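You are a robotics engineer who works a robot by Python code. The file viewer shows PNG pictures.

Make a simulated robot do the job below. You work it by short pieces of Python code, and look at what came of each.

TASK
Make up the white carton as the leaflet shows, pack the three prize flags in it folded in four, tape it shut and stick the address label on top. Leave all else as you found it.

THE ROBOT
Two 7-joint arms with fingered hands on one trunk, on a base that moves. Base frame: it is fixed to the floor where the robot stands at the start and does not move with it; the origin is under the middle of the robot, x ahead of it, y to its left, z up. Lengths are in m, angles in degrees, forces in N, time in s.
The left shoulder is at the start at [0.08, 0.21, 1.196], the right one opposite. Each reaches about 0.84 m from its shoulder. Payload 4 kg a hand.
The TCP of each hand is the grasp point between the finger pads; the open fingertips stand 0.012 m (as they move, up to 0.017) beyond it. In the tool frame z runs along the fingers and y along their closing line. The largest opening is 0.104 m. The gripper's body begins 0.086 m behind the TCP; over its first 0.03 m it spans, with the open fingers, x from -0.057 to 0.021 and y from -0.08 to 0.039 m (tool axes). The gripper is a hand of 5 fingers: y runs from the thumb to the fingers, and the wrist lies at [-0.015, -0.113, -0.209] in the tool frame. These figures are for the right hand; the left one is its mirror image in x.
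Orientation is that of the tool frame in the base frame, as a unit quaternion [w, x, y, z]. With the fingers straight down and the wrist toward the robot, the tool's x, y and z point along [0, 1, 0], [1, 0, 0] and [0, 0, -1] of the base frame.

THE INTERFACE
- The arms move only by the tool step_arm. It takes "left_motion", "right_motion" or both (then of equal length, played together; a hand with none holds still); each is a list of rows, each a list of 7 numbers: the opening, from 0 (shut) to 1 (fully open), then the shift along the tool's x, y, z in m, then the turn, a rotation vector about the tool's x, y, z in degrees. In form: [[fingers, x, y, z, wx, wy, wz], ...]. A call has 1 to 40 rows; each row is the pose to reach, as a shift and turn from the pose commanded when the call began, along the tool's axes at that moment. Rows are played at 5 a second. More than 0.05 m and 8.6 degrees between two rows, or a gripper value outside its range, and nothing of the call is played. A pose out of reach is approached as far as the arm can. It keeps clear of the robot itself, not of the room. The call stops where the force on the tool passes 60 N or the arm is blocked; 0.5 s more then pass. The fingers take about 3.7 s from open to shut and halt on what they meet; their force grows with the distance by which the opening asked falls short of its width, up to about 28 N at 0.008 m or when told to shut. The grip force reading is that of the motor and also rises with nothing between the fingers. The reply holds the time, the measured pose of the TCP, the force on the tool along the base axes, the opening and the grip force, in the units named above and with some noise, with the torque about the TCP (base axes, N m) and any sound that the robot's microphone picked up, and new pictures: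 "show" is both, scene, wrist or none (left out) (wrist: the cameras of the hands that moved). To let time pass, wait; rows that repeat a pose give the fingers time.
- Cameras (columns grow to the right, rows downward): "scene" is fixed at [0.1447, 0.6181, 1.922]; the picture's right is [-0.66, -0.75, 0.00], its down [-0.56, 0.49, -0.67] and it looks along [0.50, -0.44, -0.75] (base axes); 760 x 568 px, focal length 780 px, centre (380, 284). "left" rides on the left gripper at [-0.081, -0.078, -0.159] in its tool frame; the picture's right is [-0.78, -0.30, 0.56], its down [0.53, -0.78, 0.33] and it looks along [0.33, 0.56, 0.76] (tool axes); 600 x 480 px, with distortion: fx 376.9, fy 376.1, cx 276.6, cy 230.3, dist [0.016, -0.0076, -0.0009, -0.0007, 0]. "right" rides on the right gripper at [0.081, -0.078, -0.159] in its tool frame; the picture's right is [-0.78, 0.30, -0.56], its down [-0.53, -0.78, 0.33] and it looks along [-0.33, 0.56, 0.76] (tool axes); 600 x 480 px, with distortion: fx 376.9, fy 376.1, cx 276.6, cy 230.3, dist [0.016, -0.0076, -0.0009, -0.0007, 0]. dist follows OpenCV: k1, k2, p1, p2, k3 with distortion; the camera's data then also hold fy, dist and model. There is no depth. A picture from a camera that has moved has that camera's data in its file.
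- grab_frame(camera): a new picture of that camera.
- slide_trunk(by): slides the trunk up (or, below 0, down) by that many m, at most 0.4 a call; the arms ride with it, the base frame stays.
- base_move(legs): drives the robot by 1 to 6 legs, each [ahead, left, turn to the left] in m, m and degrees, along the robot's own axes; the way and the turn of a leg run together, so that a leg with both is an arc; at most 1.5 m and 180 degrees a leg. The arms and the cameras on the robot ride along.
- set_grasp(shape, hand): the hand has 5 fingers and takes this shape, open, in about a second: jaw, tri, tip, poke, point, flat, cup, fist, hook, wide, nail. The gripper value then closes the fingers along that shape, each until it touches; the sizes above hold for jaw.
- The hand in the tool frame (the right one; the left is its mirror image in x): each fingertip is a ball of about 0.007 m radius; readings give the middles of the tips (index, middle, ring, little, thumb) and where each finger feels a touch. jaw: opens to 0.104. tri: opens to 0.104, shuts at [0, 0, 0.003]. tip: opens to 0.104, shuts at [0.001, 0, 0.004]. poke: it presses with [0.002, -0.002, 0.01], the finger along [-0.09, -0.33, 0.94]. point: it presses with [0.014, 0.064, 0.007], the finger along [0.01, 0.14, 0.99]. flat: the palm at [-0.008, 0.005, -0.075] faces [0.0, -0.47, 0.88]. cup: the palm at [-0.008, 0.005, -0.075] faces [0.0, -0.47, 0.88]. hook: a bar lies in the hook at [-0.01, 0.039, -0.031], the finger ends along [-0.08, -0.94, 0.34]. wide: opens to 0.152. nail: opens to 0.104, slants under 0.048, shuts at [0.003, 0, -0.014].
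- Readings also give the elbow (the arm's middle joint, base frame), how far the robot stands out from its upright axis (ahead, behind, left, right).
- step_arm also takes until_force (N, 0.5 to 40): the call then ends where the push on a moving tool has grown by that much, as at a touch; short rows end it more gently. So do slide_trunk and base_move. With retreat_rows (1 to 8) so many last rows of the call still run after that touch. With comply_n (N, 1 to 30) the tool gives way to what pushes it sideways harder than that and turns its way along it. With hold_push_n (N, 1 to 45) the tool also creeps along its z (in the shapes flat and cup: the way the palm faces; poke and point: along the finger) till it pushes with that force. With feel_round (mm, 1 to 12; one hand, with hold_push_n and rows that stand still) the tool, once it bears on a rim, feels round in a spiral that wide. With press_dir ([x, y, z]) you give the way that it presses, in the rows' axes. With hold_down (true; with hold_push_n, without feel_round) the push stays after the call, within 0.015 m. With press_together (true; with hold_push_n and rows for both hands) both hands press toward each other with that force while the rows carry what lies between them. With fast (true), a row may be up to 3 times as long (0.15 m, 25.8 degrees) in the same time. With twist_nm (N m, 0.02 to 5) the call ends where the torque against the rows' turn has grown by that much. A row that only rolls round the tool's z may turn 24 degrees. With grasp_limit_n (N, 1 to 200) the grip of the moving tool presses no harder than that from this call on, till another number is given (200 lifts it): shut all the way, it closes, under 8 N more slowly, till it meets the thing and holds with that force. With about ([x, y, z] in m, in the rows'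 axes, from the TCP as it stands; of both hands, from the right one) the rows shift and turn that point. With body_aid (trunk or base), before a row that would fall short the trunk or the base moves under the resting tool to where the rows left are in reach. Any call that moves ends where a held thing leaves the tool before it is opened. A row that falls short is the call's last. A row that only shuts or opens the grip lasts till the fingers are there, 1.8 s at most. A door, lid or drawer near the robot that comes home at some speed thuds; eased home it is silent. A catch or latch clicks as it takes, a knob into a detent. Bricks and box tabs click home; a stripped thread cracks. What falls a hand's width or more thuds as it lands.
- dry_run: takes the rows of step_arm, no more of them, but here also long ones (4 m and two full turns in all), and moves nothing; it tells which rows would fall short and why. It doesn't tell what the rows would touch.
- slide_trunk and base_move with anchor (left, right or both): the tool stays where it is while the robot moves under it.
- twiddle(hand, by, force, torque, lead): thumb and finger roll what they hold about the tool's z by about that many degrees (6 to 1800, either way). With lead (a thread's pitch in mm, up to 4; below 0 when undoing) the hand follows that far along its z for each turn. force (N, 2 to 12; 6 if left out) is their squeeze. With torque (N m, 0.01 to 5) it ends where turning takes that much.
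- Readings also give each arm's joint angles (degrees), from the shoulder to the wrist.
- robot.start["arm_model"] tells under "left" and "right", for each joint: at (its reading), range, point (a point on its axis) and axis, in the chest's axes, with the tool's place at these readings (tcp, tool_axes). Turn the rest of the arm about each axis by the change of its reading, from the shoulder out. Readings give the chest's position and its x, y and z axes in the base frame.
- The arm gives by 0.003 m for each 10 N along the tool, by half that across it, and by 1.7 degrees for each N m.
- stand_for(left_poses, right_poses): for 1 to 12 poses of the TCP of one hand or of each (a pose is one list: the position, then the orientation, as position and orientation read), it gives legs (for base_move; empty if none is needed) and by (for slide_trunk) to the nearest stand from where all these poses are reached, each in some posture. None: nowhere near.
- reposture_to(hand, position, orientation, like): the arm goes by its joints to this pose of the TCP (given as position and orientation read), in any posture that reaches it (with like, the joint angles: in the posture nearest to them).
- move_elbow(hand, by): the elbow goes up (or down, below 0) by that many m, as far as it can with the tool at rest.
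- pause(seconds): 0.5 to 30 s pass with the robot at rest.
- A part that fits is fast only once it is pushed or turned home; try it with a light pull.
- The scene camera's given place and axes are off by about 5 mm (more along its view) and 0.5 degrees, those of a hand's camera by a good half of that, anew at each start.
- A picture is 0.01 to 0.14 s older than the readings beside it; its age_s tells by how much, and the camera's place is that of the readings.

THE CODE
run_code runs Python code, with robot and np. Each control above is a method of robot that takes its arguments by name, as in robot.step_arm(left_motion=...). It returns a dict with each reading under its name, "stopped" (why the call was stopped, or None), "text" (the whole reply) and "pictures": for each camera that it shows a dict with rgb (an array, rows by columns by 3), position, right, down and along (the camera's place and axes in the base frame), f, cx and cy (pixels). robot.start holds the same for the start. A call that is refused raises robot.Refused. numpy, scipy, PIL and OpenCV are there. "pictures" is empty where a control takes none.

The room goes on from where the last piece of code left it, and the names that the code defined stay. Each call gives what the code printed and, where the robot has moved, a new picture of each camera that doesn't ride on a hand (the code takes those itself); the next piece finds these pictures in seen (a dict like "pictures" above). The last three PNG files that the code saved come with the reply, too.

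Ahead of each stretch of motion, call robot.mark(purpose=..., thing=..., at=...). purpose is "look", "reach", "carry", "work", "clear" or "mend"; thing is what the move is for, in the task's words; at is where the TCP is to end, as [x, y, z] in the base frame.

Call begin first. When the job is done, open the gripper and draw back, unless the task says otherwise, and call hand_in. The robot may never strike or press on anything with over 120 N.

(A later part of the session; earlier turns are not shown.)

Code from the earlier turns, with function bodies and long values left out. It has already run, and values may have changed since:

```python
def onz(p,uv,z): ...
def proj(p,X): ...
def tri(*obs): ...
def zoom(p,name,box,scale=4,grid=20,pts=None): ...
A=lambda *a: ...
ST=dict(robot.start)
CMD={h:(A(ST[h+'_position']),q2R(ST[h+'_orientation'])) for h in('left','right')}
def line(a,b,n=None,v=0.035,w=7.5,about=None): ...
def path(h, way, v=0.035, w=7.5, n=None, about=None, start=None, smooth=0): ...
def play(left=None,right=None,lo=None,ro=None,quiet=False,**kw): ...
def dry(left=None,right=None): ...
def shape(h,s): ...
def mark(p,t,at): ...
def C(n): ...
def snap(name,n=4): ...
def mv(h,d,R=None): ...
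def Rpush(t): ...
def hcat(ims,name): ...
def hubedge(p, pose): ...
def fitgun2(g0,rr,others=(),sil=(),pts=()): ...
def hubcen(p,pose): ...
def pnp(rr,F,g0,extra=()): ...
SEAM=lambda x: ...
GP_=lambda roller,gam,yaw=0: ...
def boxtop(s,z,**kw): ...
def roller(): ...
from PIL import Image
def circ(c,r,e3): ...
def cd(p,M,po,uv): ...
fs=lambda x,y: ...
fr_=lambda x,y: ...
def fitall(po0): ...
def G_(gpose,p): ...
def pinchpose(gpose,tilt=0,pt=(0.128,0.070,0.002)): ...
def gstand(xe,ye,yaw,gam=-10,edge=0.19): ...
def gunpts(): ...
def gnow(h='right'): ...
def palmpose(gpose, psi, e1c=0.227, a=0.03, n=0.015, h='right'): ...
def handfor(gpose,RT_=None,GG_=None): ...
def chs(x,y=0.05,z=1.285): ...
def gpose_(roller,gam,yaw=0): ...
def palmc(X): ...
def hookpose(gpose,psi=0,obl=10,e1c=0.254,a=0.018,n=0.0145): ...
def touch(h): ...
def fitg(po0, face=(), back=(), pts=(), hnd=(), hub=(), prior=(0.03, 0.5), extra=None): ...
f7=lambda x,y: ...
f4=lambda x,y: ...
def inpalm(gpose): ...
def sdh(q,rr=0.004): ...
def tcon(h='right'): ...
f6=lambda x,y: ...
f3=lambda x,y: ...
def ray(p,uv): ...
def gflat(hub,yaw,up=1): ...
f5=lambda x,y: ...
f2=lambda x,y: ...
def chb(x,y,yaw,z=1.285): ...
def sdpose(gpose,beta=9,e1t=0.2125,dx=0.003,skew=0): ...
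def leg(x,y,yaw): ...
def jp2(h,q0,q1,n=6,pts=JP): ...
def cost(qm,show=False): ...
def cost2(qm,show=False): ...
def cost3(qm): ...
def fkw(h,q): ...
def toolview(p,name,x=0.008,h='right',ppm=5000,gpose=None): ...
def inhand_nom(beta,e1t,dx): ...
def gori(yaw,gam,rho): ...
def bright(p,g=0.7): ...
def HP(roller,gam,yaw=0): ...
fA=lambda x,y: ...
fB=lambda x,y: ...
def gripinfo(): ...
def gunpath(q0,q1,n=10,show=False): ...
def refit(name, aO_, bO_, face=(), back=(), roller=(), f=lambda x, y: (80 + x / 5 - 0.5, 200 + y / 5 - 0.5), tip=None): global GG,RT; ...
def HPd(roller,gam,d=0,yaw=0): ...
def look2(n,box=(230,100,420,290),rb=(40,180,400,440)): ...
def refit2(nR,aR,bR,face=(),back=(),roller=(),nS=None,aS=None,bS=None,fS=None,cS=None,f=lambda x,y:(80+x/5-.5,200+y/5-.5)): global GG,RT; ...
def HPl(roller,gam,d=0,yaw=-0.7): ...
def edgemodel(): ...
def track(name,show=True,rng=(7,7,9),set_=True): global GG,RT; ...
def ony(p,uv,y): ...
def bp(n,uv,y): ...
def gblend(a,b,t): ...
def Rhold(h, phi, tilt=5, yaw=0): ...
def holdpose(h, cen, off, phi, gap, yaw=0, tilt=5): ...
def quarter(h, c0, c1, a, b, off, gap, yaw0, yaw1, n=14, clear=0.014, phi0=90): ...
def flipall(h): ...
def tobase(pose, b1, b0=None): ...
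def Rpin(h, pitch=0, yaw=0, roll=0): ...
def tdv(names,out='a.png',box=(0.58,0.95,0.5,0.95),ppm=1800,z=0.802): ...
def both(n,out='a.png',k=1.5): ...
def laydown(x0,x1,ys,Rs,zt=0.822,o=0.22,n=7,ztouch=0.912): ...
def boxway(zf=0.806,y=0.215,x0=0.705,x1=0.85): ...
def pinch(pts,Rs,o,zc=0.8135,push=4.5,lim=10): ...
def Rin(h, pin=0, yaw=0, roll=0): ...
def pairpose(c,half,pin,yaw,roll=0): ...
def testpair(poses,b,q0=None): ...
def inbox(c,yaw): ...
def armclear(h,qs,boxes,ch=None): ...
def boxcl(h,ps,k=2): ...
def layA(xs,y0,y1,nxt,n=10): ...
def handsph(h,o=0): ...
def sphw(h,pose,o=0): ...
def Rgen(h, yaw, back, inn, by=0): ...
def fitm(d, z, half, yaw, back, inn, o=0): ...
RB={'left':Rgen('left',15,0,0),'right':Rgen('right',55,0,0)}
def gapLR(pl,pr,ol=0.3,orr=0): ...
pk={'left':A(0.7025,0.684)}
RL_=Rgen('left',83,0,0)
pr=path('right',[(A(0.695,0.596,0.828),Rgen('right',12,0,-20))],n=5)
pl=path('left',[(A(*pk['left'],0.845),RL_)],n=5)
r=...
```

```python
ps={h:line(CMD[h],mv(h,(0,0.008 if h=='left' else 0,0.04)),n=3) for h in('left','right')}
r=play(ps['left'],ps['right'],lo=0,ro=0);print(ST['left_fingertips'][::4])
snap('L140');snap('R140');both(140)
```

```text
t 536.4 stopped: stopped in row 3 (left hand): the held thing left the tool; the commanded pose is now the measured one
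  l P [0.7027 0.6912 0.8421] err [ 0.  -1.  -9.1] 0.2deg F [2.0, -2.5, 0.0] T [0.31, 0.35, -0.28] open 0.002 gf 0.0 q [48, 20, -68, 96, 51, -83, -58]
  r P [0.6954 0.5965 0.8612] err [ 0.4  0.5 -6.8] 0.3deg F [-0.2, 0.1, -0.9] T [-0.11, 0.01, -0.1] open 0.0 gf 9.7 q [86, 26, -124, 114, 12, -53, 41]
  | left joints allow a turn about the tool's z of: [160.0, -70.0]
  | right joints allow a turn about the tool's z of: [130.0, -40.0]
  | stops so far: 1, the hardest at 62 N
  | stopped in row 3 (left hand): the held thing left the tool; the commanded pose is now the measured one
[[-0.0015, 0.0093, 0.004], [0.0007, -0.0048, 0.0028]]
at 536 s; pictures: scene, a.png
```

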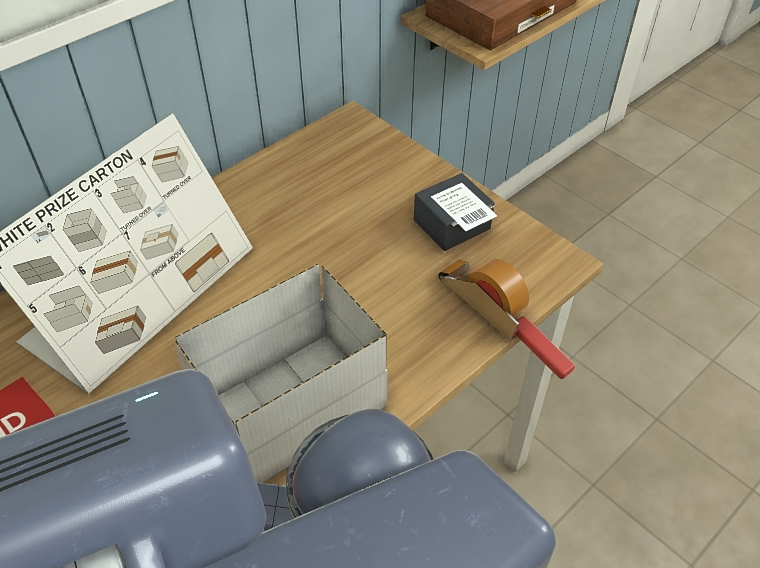

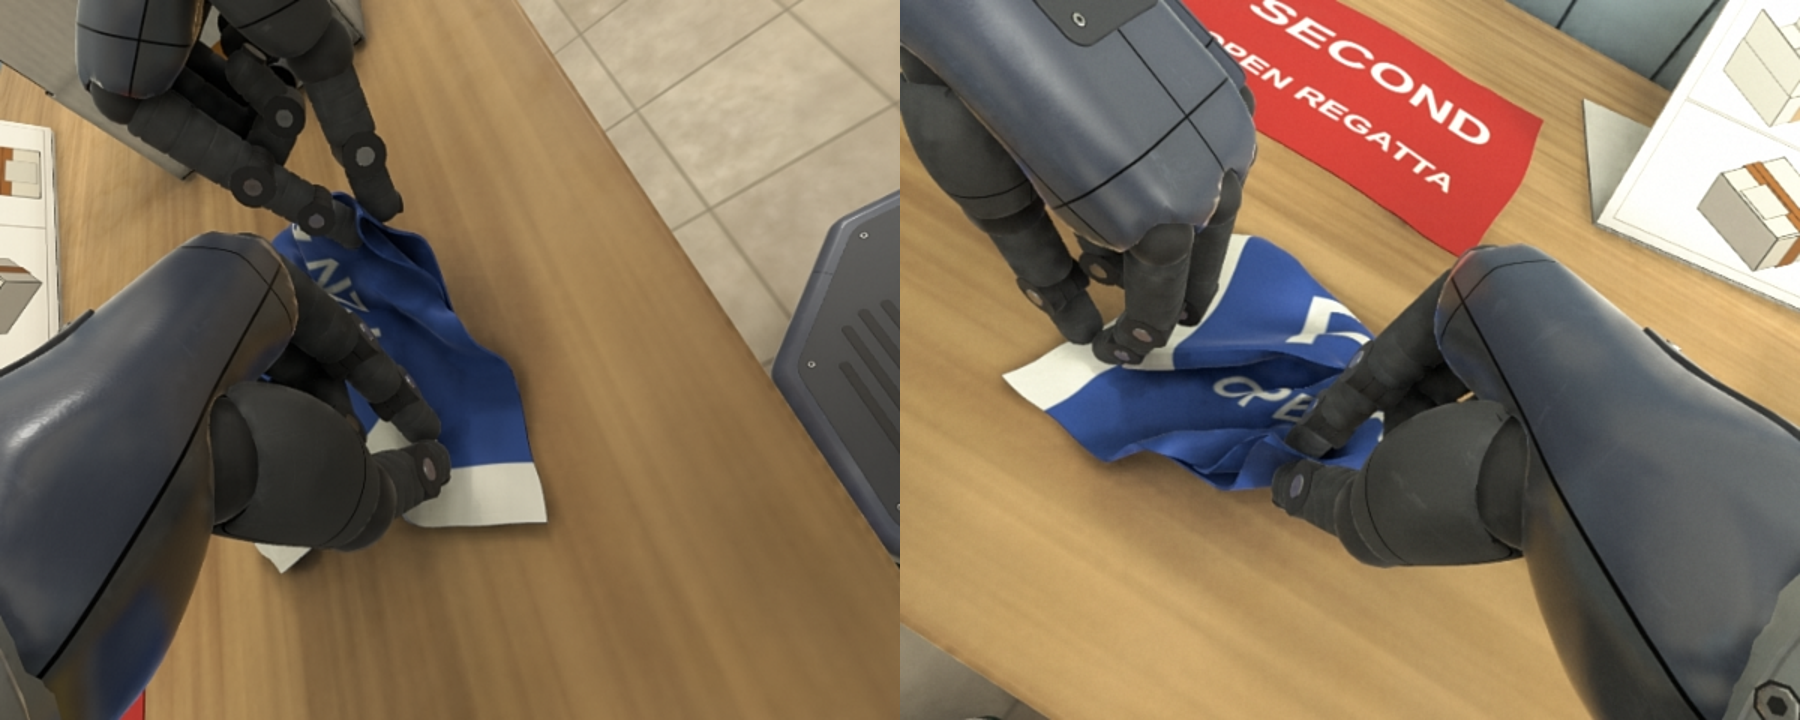

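```python
pl=path('left',[(A(0.705,0.74,0.865),RL_)],n=3);pr=path('right',[(A(0.695,0.590,0.830),CMD['right'][1])],n=3)
r=play(pl,pr,lo=0.3,ro=0,quiet=True)
shape('left','jaw')
snap('L141');snap('R141');both(141);tdv(['L141','R141'],'b.png',box=(0.62,0.92,0.52,0.82),ppm=2600)
```

```text
left jaw [[-0.0049, 0.0544, 0.004], [0.0109, 0.054, 0.0044], [0.0281, 0.0514, 0.0022], [0.043, 0.0503, -0.0159], [0.0001, -0.0583, 0.0025]] None
at 538 s; pictures: scene, a.png, t.png, b.png
```

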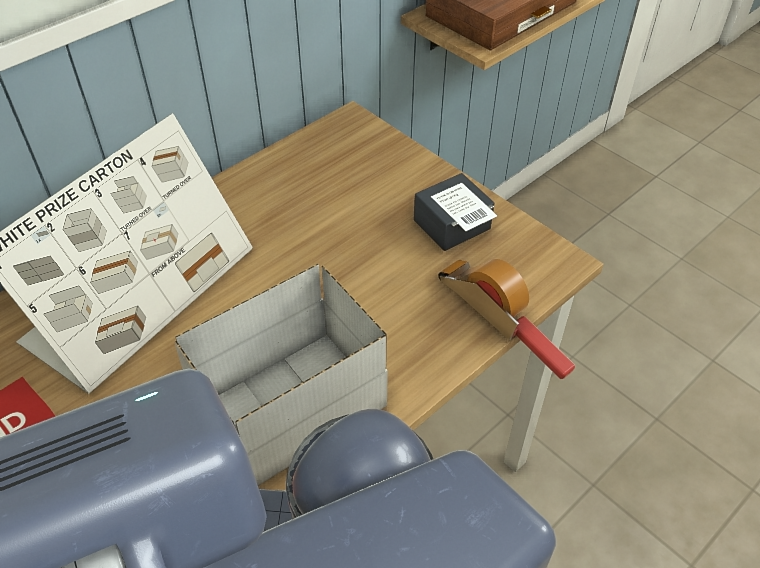

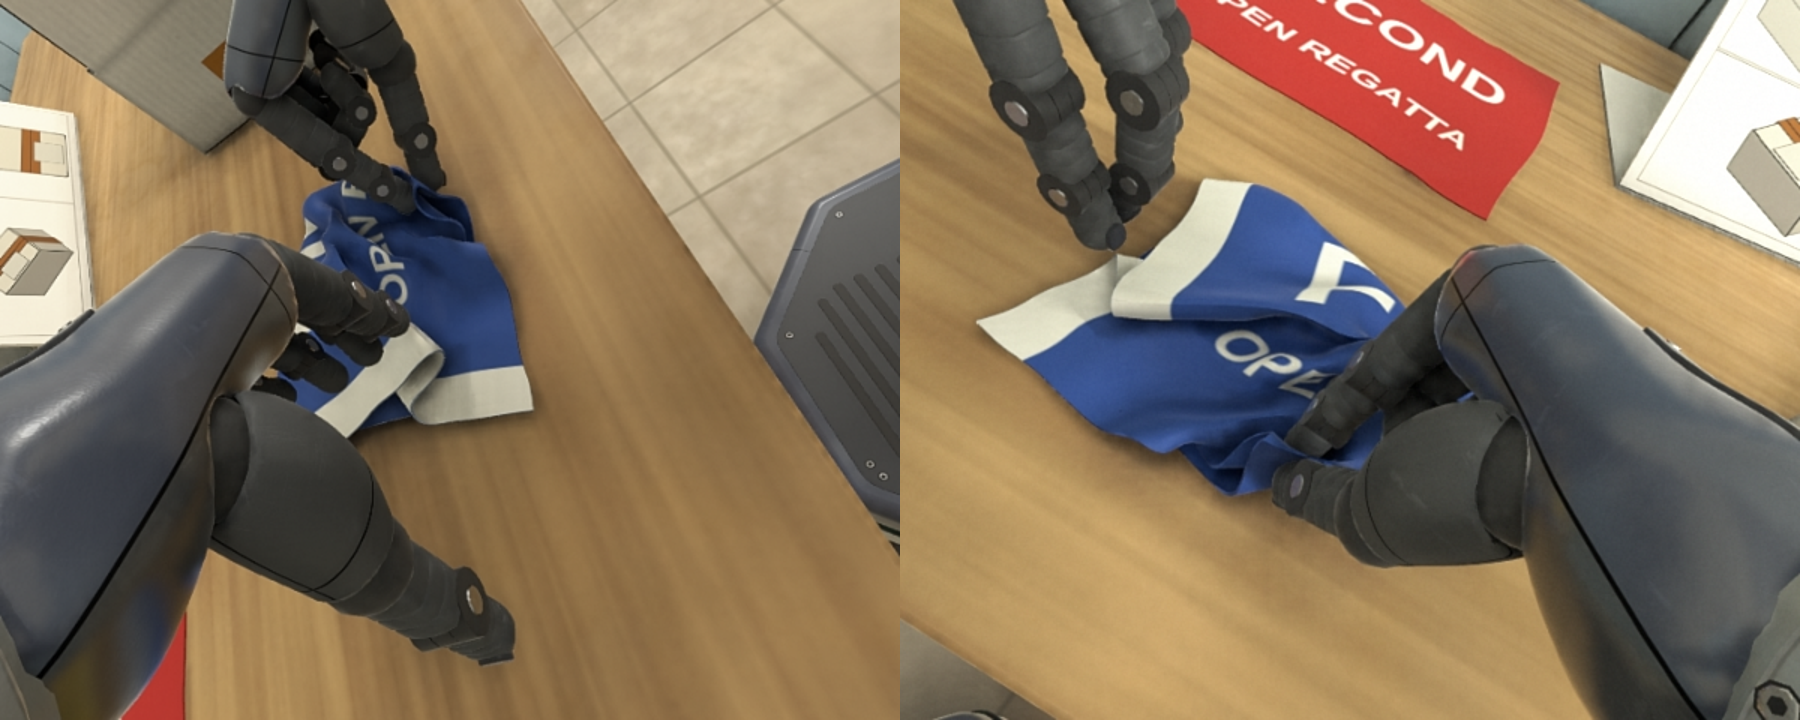

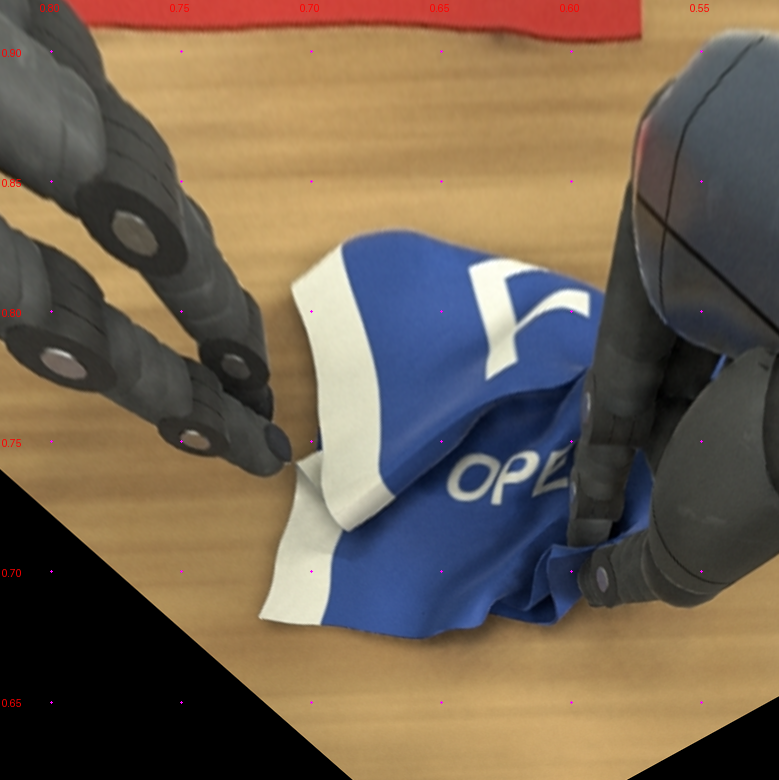

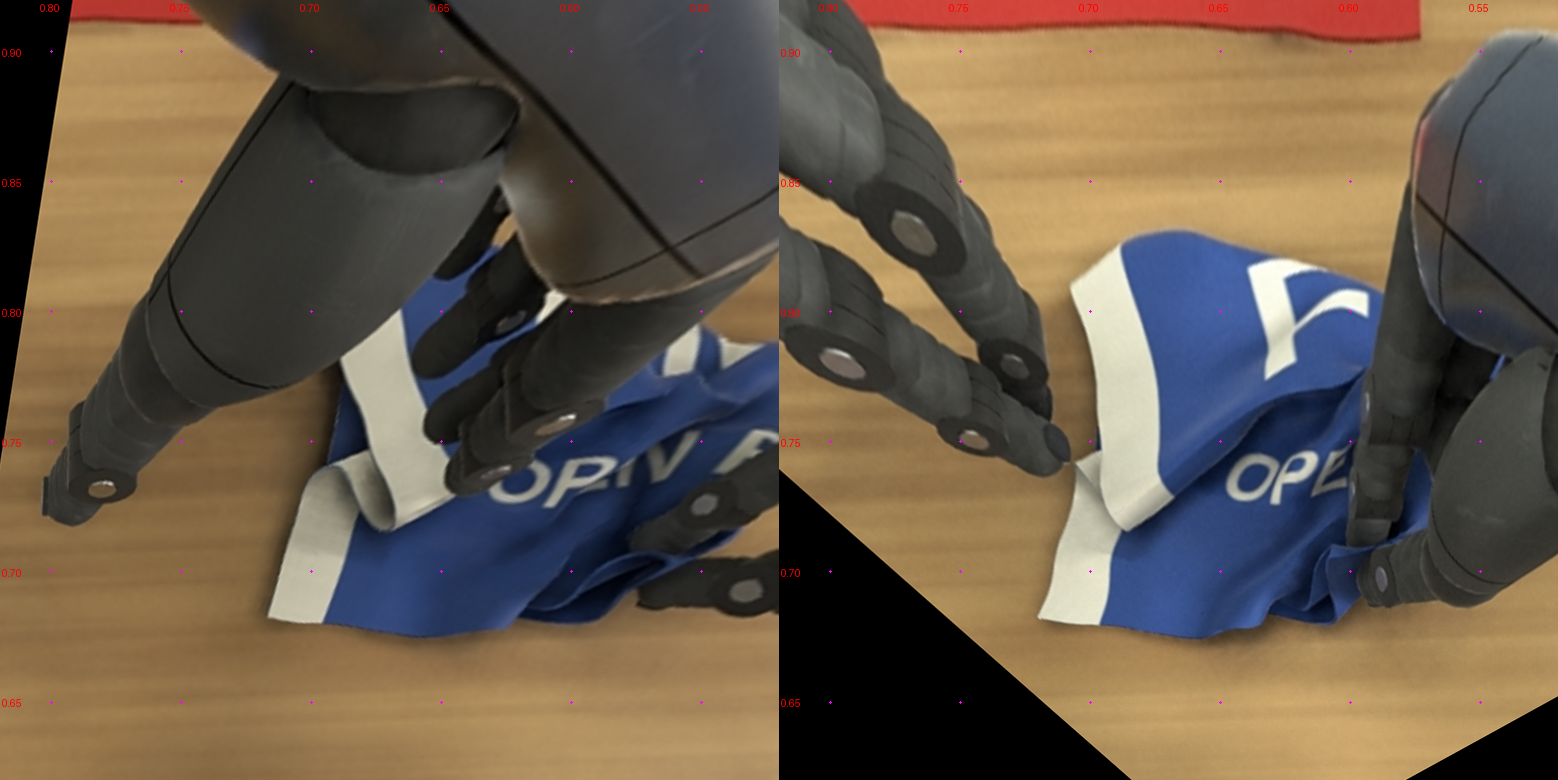

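```python
pk={'left':A(0.693,0.6825)};RL_=Rgen('left',88,0,0)
print(gapLR((A(*pk['left'],0.8135),RL_),CMD['right'],0.34))
pl=path('left',[(A(0.695,0.70,0.85),RL_),(A(*pk['left'],0.838),RL_)],n=3)
r=play(left=[CMD['left']]+pl,lo=0.34,quiet=True)
r=pinch(pk,{'left':RL_},0.34,push=4.5)
snap('L142');snap('R142');both(142)
```

```text
0.03
t 544.2 stopped: None
  l P [0.6927 0.6821 0.8141] err [-0.3 -0.4  0.6] 0.2deg F [1.5, -2.1, 3.9] T [0.31, 0.28, -0.22] open 0.0 gf 9.9 q [47, 18, -69, 91, 50, -82, -64]
  | left_mean force: [2.04, -1.97, 4.47]
  | right_mean force: [-0.12, -2.06, 2.33]
  | left joints allow a turn about the tool's z of: [150.0, -60.0]
  | stops so far: 1, the hardest at 62 N
left [[-0.0065, 0.0019, 0.0042], [0.011, 0.0025, 0.0039], [0.0279, 0.0002, -0.0001], [0.0418, 0.0013, -0.012], [0.0014, -0.0066, 0.0033]]
at 544 s; pictures: scene, a.png
```

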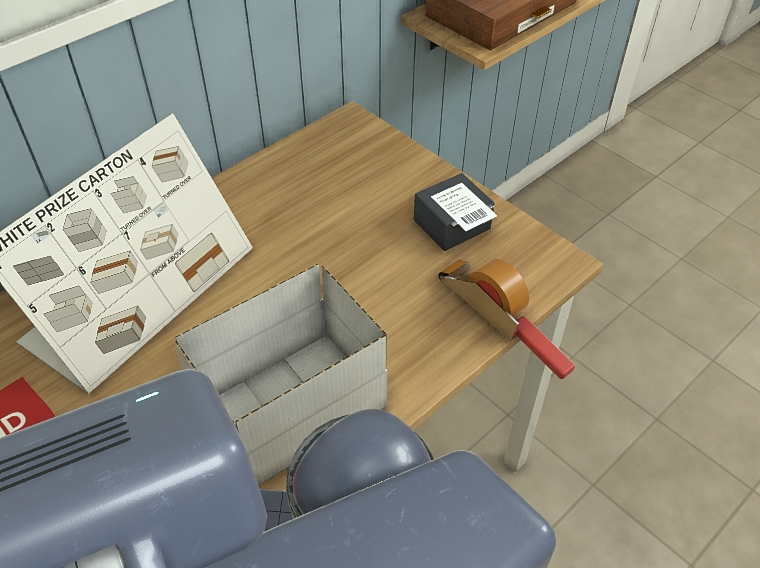

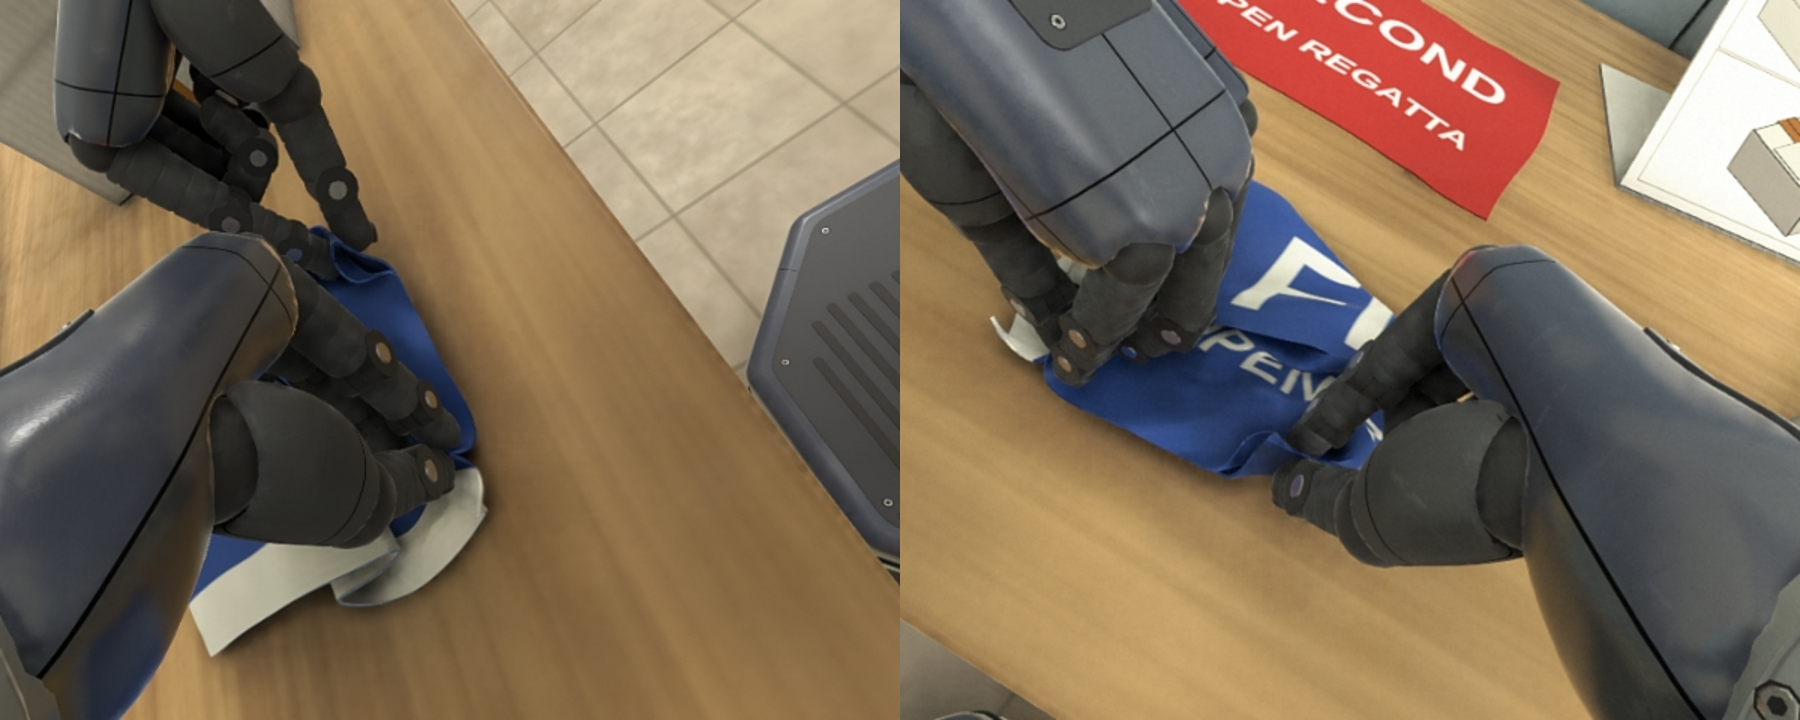

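```python
ps={'left':path('left',[mv('left',(0,0,0.05)),(A(0.78,0.725,0.97),Rgen('left',65,0,0))],n=8,smooth=0.4),
    'right':path('right',[mv('right',(0,0.002,0.035)),(A(0.78,0.628,0.97),Rgen('right',25,0,-12))],n=8,smooth=0.4)}
print([gapLR(a,b,0,0) for a,b in zip(ps['left'],ps['right'])])
r=dry(ps['left'],ps['right'])
r=play(ps['left'],ps['right'],lo=0,ro=0);print(ST['left_fingertips'][::4],ST['right_fingertips'][::4])
snap('L143');snap('R143');both(143)
```

```text
[np.float64(0.039), np.float64(0.036), np.float64(0.038), np.float64(0.039), np.float64(0.039), np.float64(0.04), np.float64(0.038), np.float64(0.037)]
every row is in reach
left fingertips at the last pose, as now bent (base frame): [[0.775, 0.72, 0.966], [0.791, 0.728, 0.966], [0.805, 0.738, 0.97], [0.819, 0.742, 0.982], [0.778, 0.733, 0.967]]
right fingertips at the last pose, as now bent (base frame): [[0.784, 0.633, 0.966], [0.781, 0.608, 1.026], [0.786, 0.591, 1.029], [0.79, 0.578, 1.031], [0.772, 0.626, 0.966]]
t 547.0 stopped: None
  l P [0.7804 0.7257 0.9692] err [ 0.4  0.7 -0.8] 0.3deg F [1.3, -3.0, -0.4] T [0.15, 0.22, -0.11] open 0.0 gf 10.0 q [37, 40, -52, 98, 57, -89, -31]
  r P [0.7801 0.6288 0.9699] err [ 0.1  0.8 -0.1] 0.2deg F [-0.4, 0.3, 0.5] T [-0.2, -0.08, -0.03] open 0.0 gf 9.9 q [31, 39, -69, 107, 29, -74, 31]
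  | left joints allow a turn about the tool's z of: [160.0, -100.0]
  | right joints allow a turn about the tool's z of: [130.0, -200.0]
  | stops so far: 1, the hardest at 62 N
[[-0.0066, 0.0027, 0.0047], [0.0014, -0.0071, 0.0028]] [[0.0014, 0.0064, 0.0051], [0.0001, -0.0078, 0.0037]]
at 547 s; pictures: scene, a.png
```

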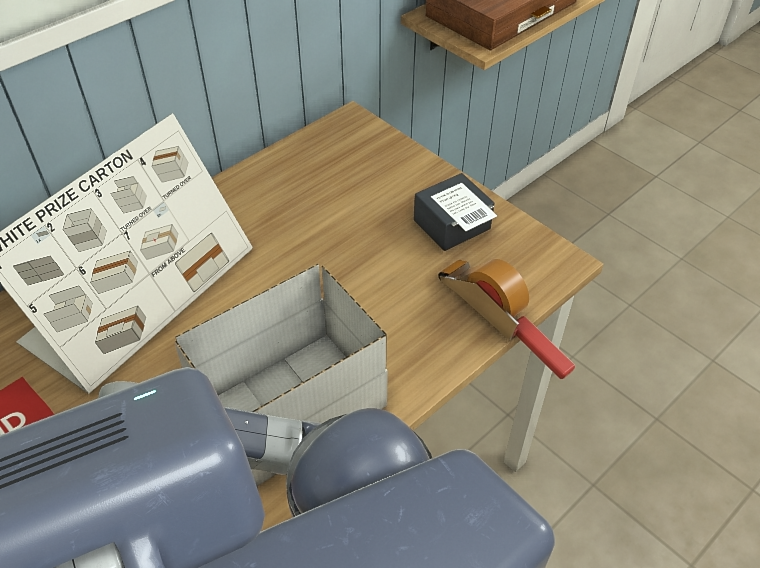

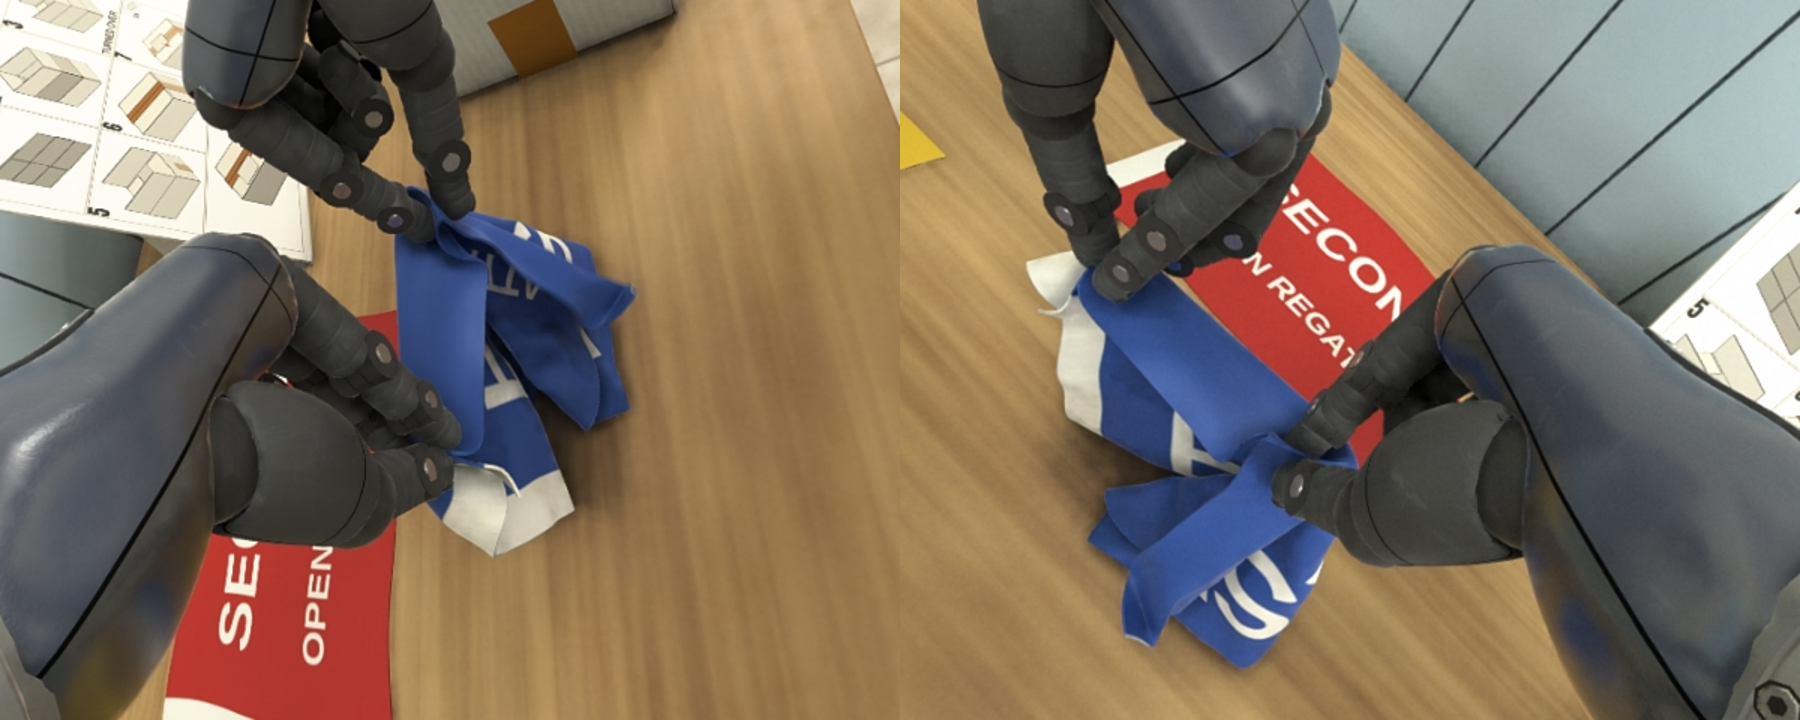

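```python
import inspect
for s in ('L','R','sc'): snap(s+'144')
both(144,'a144.png')
Image.fromarray(C('sc144')['rgb']).resize((1520,1136),Image.BICUBIC).save('s144.png')
print(ST['text'])
```

```text
time_s: 547.0
left_position: [0.7804, 0.7257, 0.9692]
left_orientation: [0.0, 0.977, 0.215, 0.002]
left_ft_force: [1.3, -3.0, -0.4]
left_torque: [0.15, 0.22, -0.11]
left_opening: 0.0
left_grasp_force: 10.0
left_shape: jaw
left_fingertips: [[-0.0066, 0.0027, 0.0047], [0.011, 0.003, 0.0048], [0.0279, 0.0002, -0.0001], [0.0418, 0.0013, -0.012], [0.0014, -0.0071, 0.0028]]
left_joint angles: [37.0, 40.4, -52.4, 98.7, 57.6, -89.1, -31.4]
left_elbow: [0.528, 0.964, 1.014]
right_position: [0.7801, 0.6288, 0.9699]
right_orientation: [-0.055, 0.535, 0.838, 0.089]
right_ft_force: [-0.4, 0.3, 0.5]
right_torque: [-0.2, -0.08, -0.03]
right_opening: 0.0
right_grasp_force: 9.9
right_shape: tip
right_fingertips: [[0.0014, 0.0064, 0.0051], [-0.0079, -0.002, -0.0582], [-0.0249, -0.0039, -0.065], [-0.0372, -0.0059, -0.0702], [0.0001, -0.0078, 0.0037]]
right_joint angles: [31.7, 39.5, -69.1, 107.6, 29.9, -74.8, 31.2]
right_elbow: [0.536, 0.307, 1.014]
left joints allow a turn about the tool's z of: [160.0, -100.0]
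right joints allow a turn about the tool's z of: [130.0, -200.0]
trunk travel left (down, up): [-0.625, 0.215]
robot x, y, heading: [0.3082, 0.6289, -0.0]
stands out: [0.54, 0.27, 0.4, 0.4]
chest position: [0.3119, 0.6309, 1.2502]
chest axes: [[1.0, -0.0025, -0.0027], [0.0025, 1.0, -0.0002], [0.0027, 0.0002, 1.0]]
stops so far: 1, the hardest at 62 N
at 548 s; pictures: a144.png, s144.png
```

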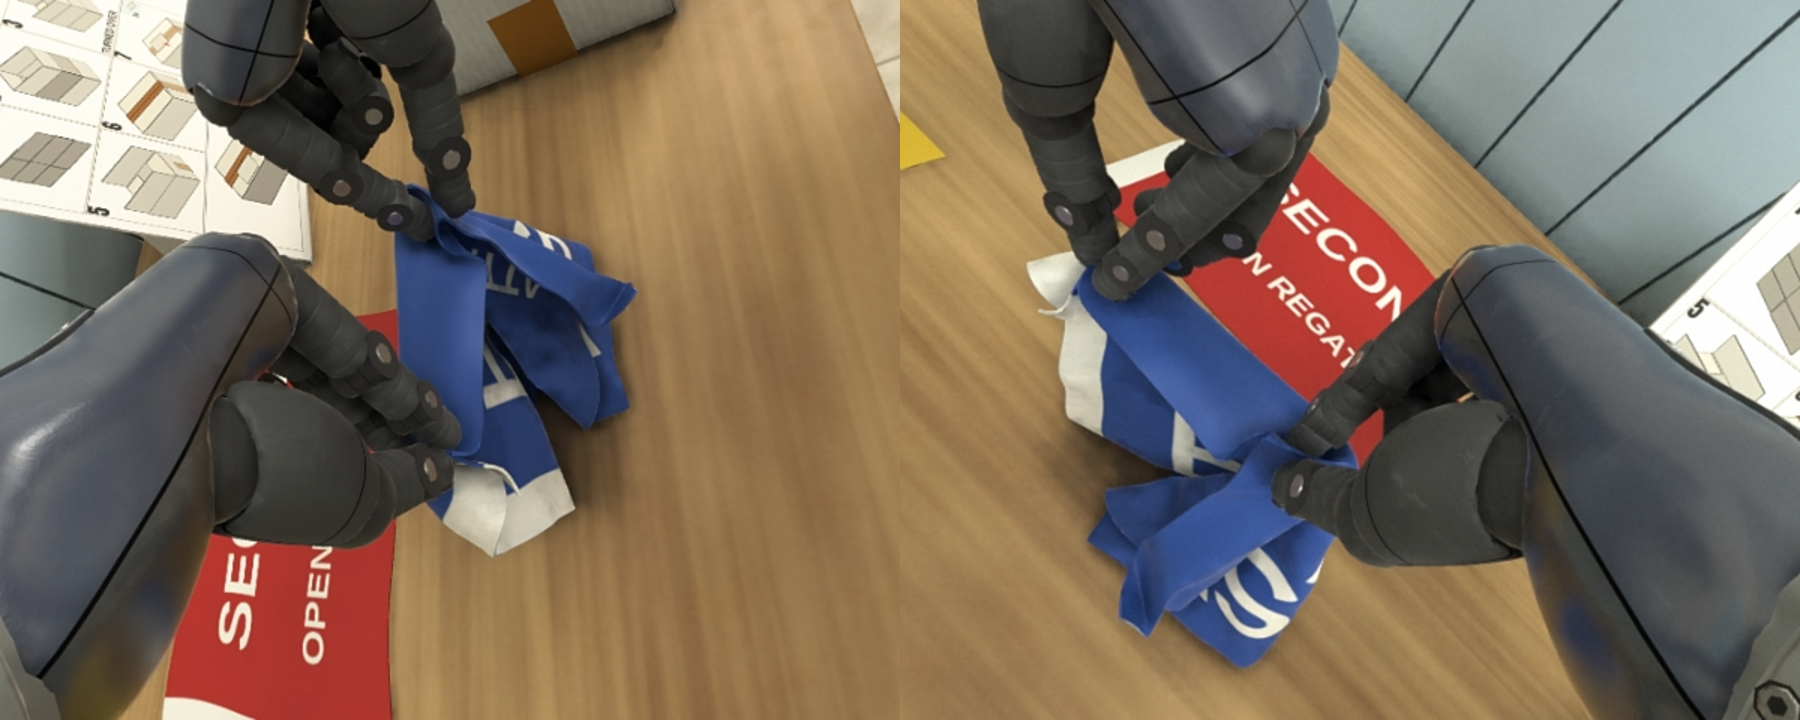

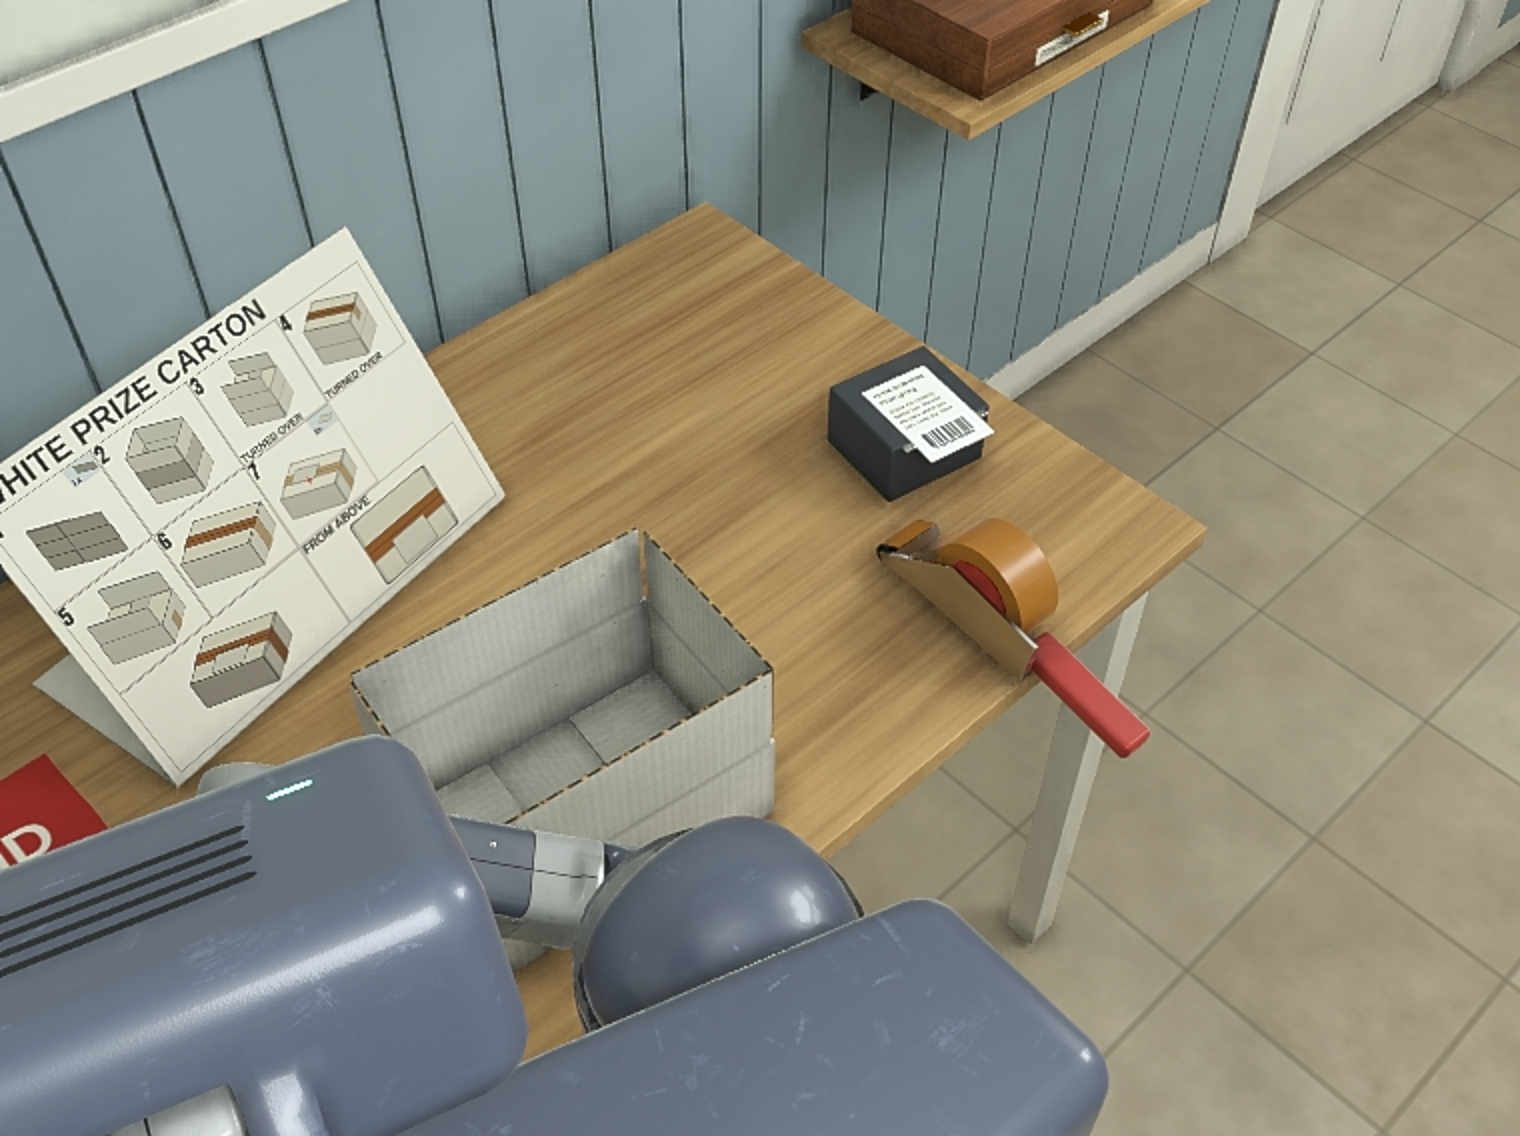

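```python
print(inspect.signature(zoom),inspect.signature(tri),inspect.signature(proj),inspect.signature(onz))
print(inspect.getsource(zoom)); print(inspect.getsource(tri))
def crop(n,x0,y0,x1,y1,k=5):
    im=Image.fromarray(C(n)['rgb'][y0:y1,x0:x1]).resize(((x1-x0)*k,(y1-y0)*k),Image.BICUBIC)
    a=np.asarray(im).astype(float)/255
    return Image.fromarray((a**0.75*255).astype(np.uint8))
hcat([crop('L144',240,110,440,380,4),crop('R144',70,160,330,460,4)],'z144.png')
```

```text
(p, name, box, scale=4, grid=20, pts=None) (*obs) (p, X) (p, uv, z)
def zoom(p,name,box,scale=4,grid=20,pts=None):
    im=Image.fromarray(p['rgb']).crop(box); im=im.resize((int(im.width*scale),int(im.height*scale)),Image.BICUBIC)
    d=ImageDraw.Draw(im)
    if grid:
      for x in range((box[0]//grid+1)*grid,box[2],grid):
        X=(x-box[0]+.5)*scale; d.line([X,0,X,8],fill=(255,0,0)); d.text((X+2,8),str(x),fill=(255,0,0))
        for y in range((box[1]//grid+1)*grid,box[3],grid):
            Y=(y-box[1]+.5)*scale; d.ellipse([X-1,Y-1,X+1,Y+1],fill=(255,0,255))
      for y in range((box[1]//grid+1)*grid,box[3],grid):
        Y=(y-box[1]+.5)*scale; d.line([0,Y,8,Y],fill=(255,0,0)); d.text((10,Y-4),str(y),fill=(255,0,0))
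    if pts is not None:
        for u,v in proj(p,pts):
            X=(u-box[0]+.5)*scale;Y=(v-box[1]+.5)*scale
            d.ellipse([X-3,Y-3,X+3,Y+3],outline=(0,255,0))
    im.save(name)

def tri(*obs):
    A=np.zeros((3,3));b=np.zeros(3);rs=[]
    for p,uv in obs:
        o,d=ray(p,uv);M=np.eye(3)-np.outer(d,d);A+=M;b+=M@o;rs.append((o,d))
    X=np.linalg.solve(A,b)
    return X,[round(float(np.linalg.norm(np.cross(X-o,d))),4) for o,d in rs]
at 548 s; pictures: z144.png
```

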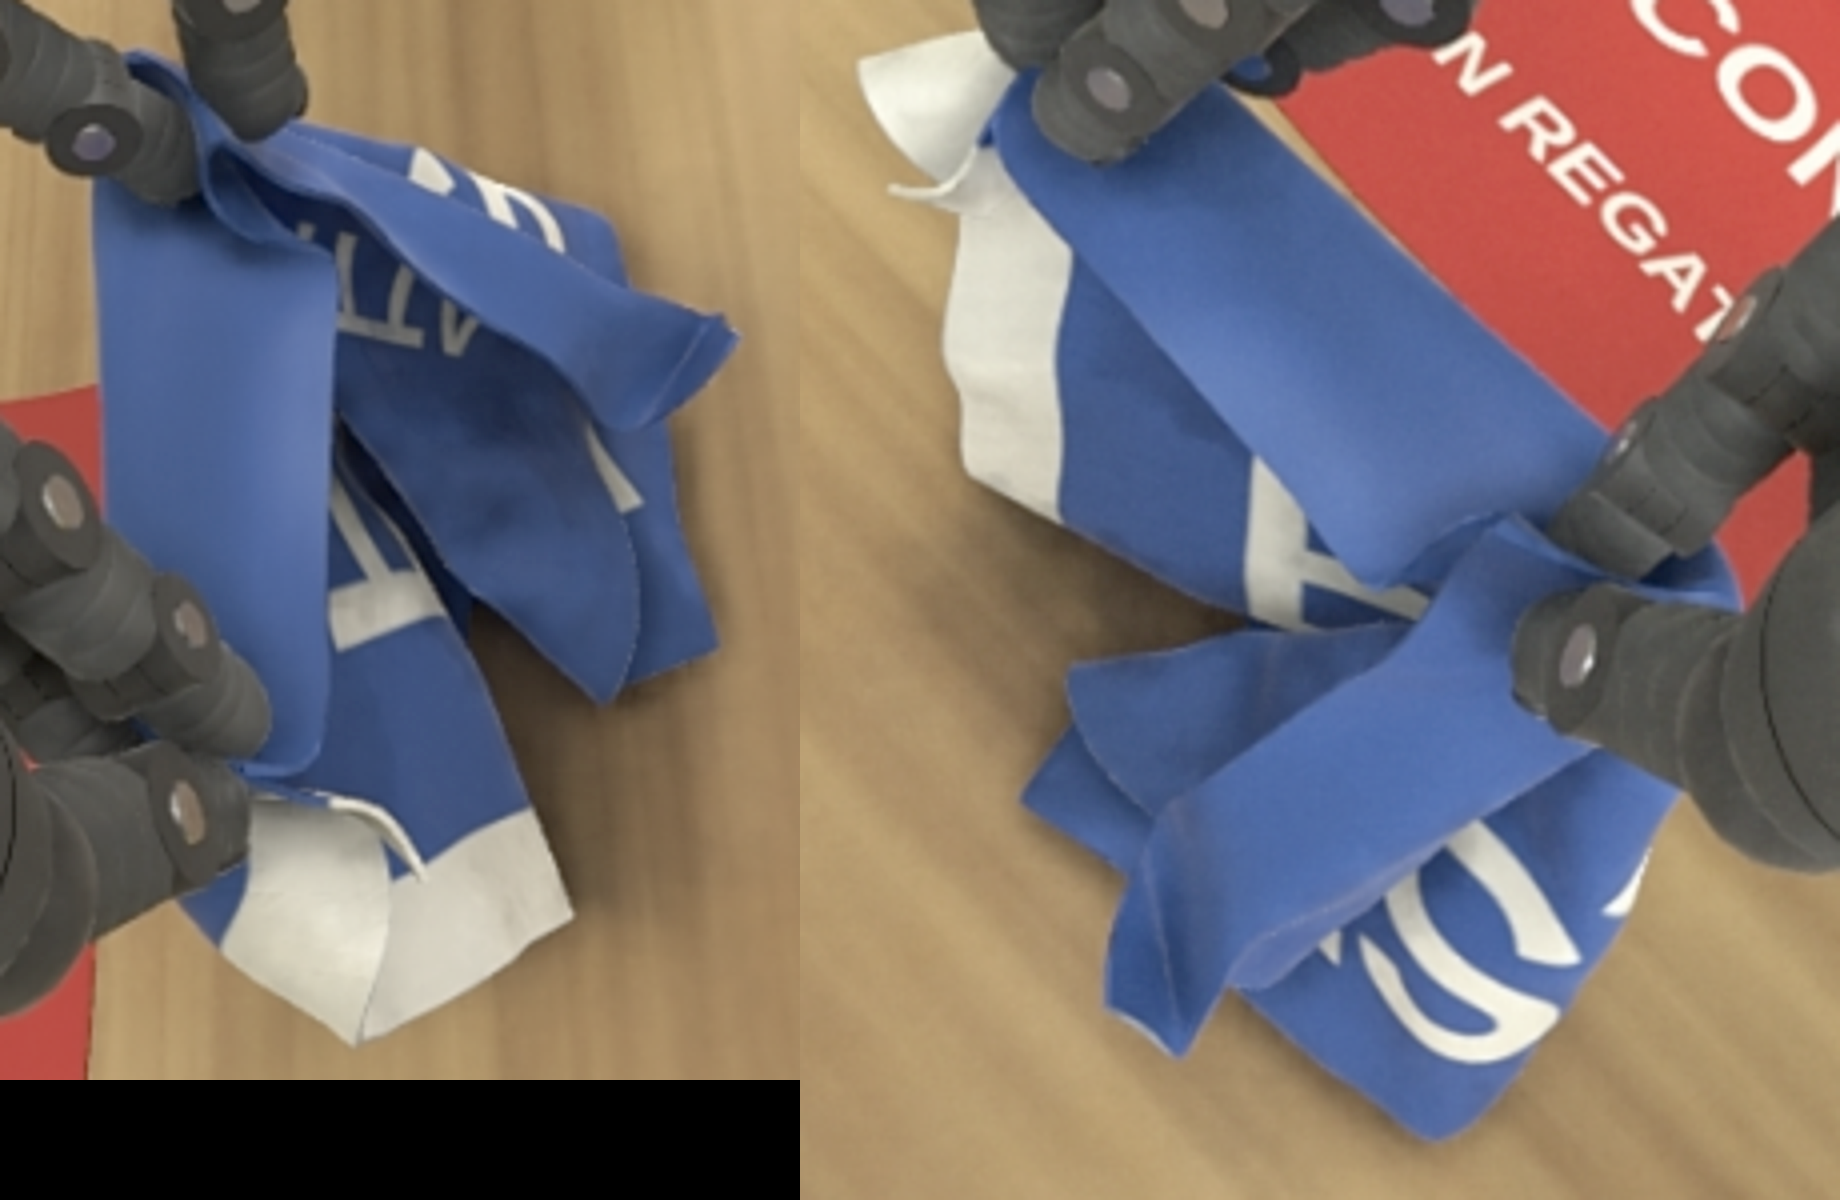

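```python
Lp=lambda u,v:(C('L144'),(240+u/4,110+v/4)); Rp=lambda u,v:(C('R144'),(70+(u-800)/4,160+v/4))
for nm,l,r in (('c1',(738,335),(1185,1055)),('c2',(720,315),(1185,1055)),('c3',(738,335),(1105,1005)),('c4',(640,428),(1105,1005)),('c5',(640,428),(1160,820)),('flyfar',(715,645),(1022,800)),('fold',(608,700),(1070,665)),('hoistfar',(572,915),(965,470)),('hoistnear',(425,878),(890,190)),('b',(358,1045),(860,65)),('s',(608,215),(1438,1140)),('edge',(335,255),(1378,585))):
    print(nm,tri(Lp(*l),Rp(*r)))
```

```text
c1 (array([0.7367, 0.6171, 0.8345]), [0.0015, 0.0015])
c2 (array([0.7358, 0.6179, 0.8463]), [0.0001, 0.0001])
c3 (array([0.7282, 0.6334, 0.867 ]), [0.0003, 0.0003])
c4 (array([0.7433, 0.6351, 0.8414]), [0.0108, 0.0108])
c5 (array([0.7484, 0.6487, 0.8692]), [0.0019, 0.0019])
flyfar (array([0.7522, 0.6724, 0.8033]), [0.0005, 0.0005])
fold (array([0.7711, 0.6858, 0.8176]), [0.0004, 0.0004])
hoistfar (array([0.779 , 0.7296, 0.8233]), [0.0006, 0.0006])
hoistnear (array([0.7604, 0.7366, 0.9337]), [0.0005, 0.0005])
b (array([0.7711, 0.7577, 0.9313]), [0.001, 0.001])
s (array([0.7651, 0.5704, 0.8165]), [0.0001, 0.0001])
edge (array([0.7655, 0.6494, 0.9521]), [0.0001, 0.0001])
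at 548 s; pictures: none, as the robot has not moved
```

```python
mark('mend','blue prize flag',[0.85,0.57,1.075])
d=A(0.07,-0.06,0.105)
pl=path('left',[(CMD['left'][0]+A(0.01,-0.01,0.07),CMD['left'][1]),mv('left',d)],n=5,smooth=0.5)
pr=path('right',[(CMD['right'][0]+A(0.01,-0.01,0.07),CMD['right'][1]),mv('right',d)],n=5,smooth=0.5)
dry(pl,pr)
r=play(pl,pr,lo=0,ro=0)
snap('L145');snap('R145');both(145,'a145.png')
```

```text
every row is in reach
left fingertips at the last pose, as now bent (base frame): [[0.844, 0.66, 1.071], [0.861, 0.668, 1.07], [0.875, 0.678, 1.075], [0.888, 0.682, 1.087], [0.847, 0.673, 1.072]]
right fingertips at the last pose, as now bent (base frame): [[0.854, 0.573, 1.071], [0.851, 0.548, 1.132], [0.856, 0.531, 1.134], [0.86, 0.519, 1.137], [0.842, 0.566, 1.071]]
t 549.1 stopped: None
  l P [0.8494 0.6664 1.0751] err [-0.6  1.4  0.1] 0.4deg F [2.4, -4.6, 0.4] T [0.42, 0.37, -0.18] open 0.0 gf 10.0 q [18, 63, -43, 81, 64, -90, -22]
  r P [0.8495 0.5686 1.0757] err [-0.5  0.6  0.7] 0.2deg F [0.2, 1.8, -1.5] T [-0.19, -0.05, -0.05] open 0.0 gf 9.7 q [29, 58, -52, 97, 50, -82, 23]
  | left joints allow a turn about the tool's z of: [80.0, -180.0]
  | right joints allow a turn about the tool's z of: [170.0, -130.0]
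  | stops so far: 1, the hardest at 62 N
at 549 s; pictures: scene, a145.png
```

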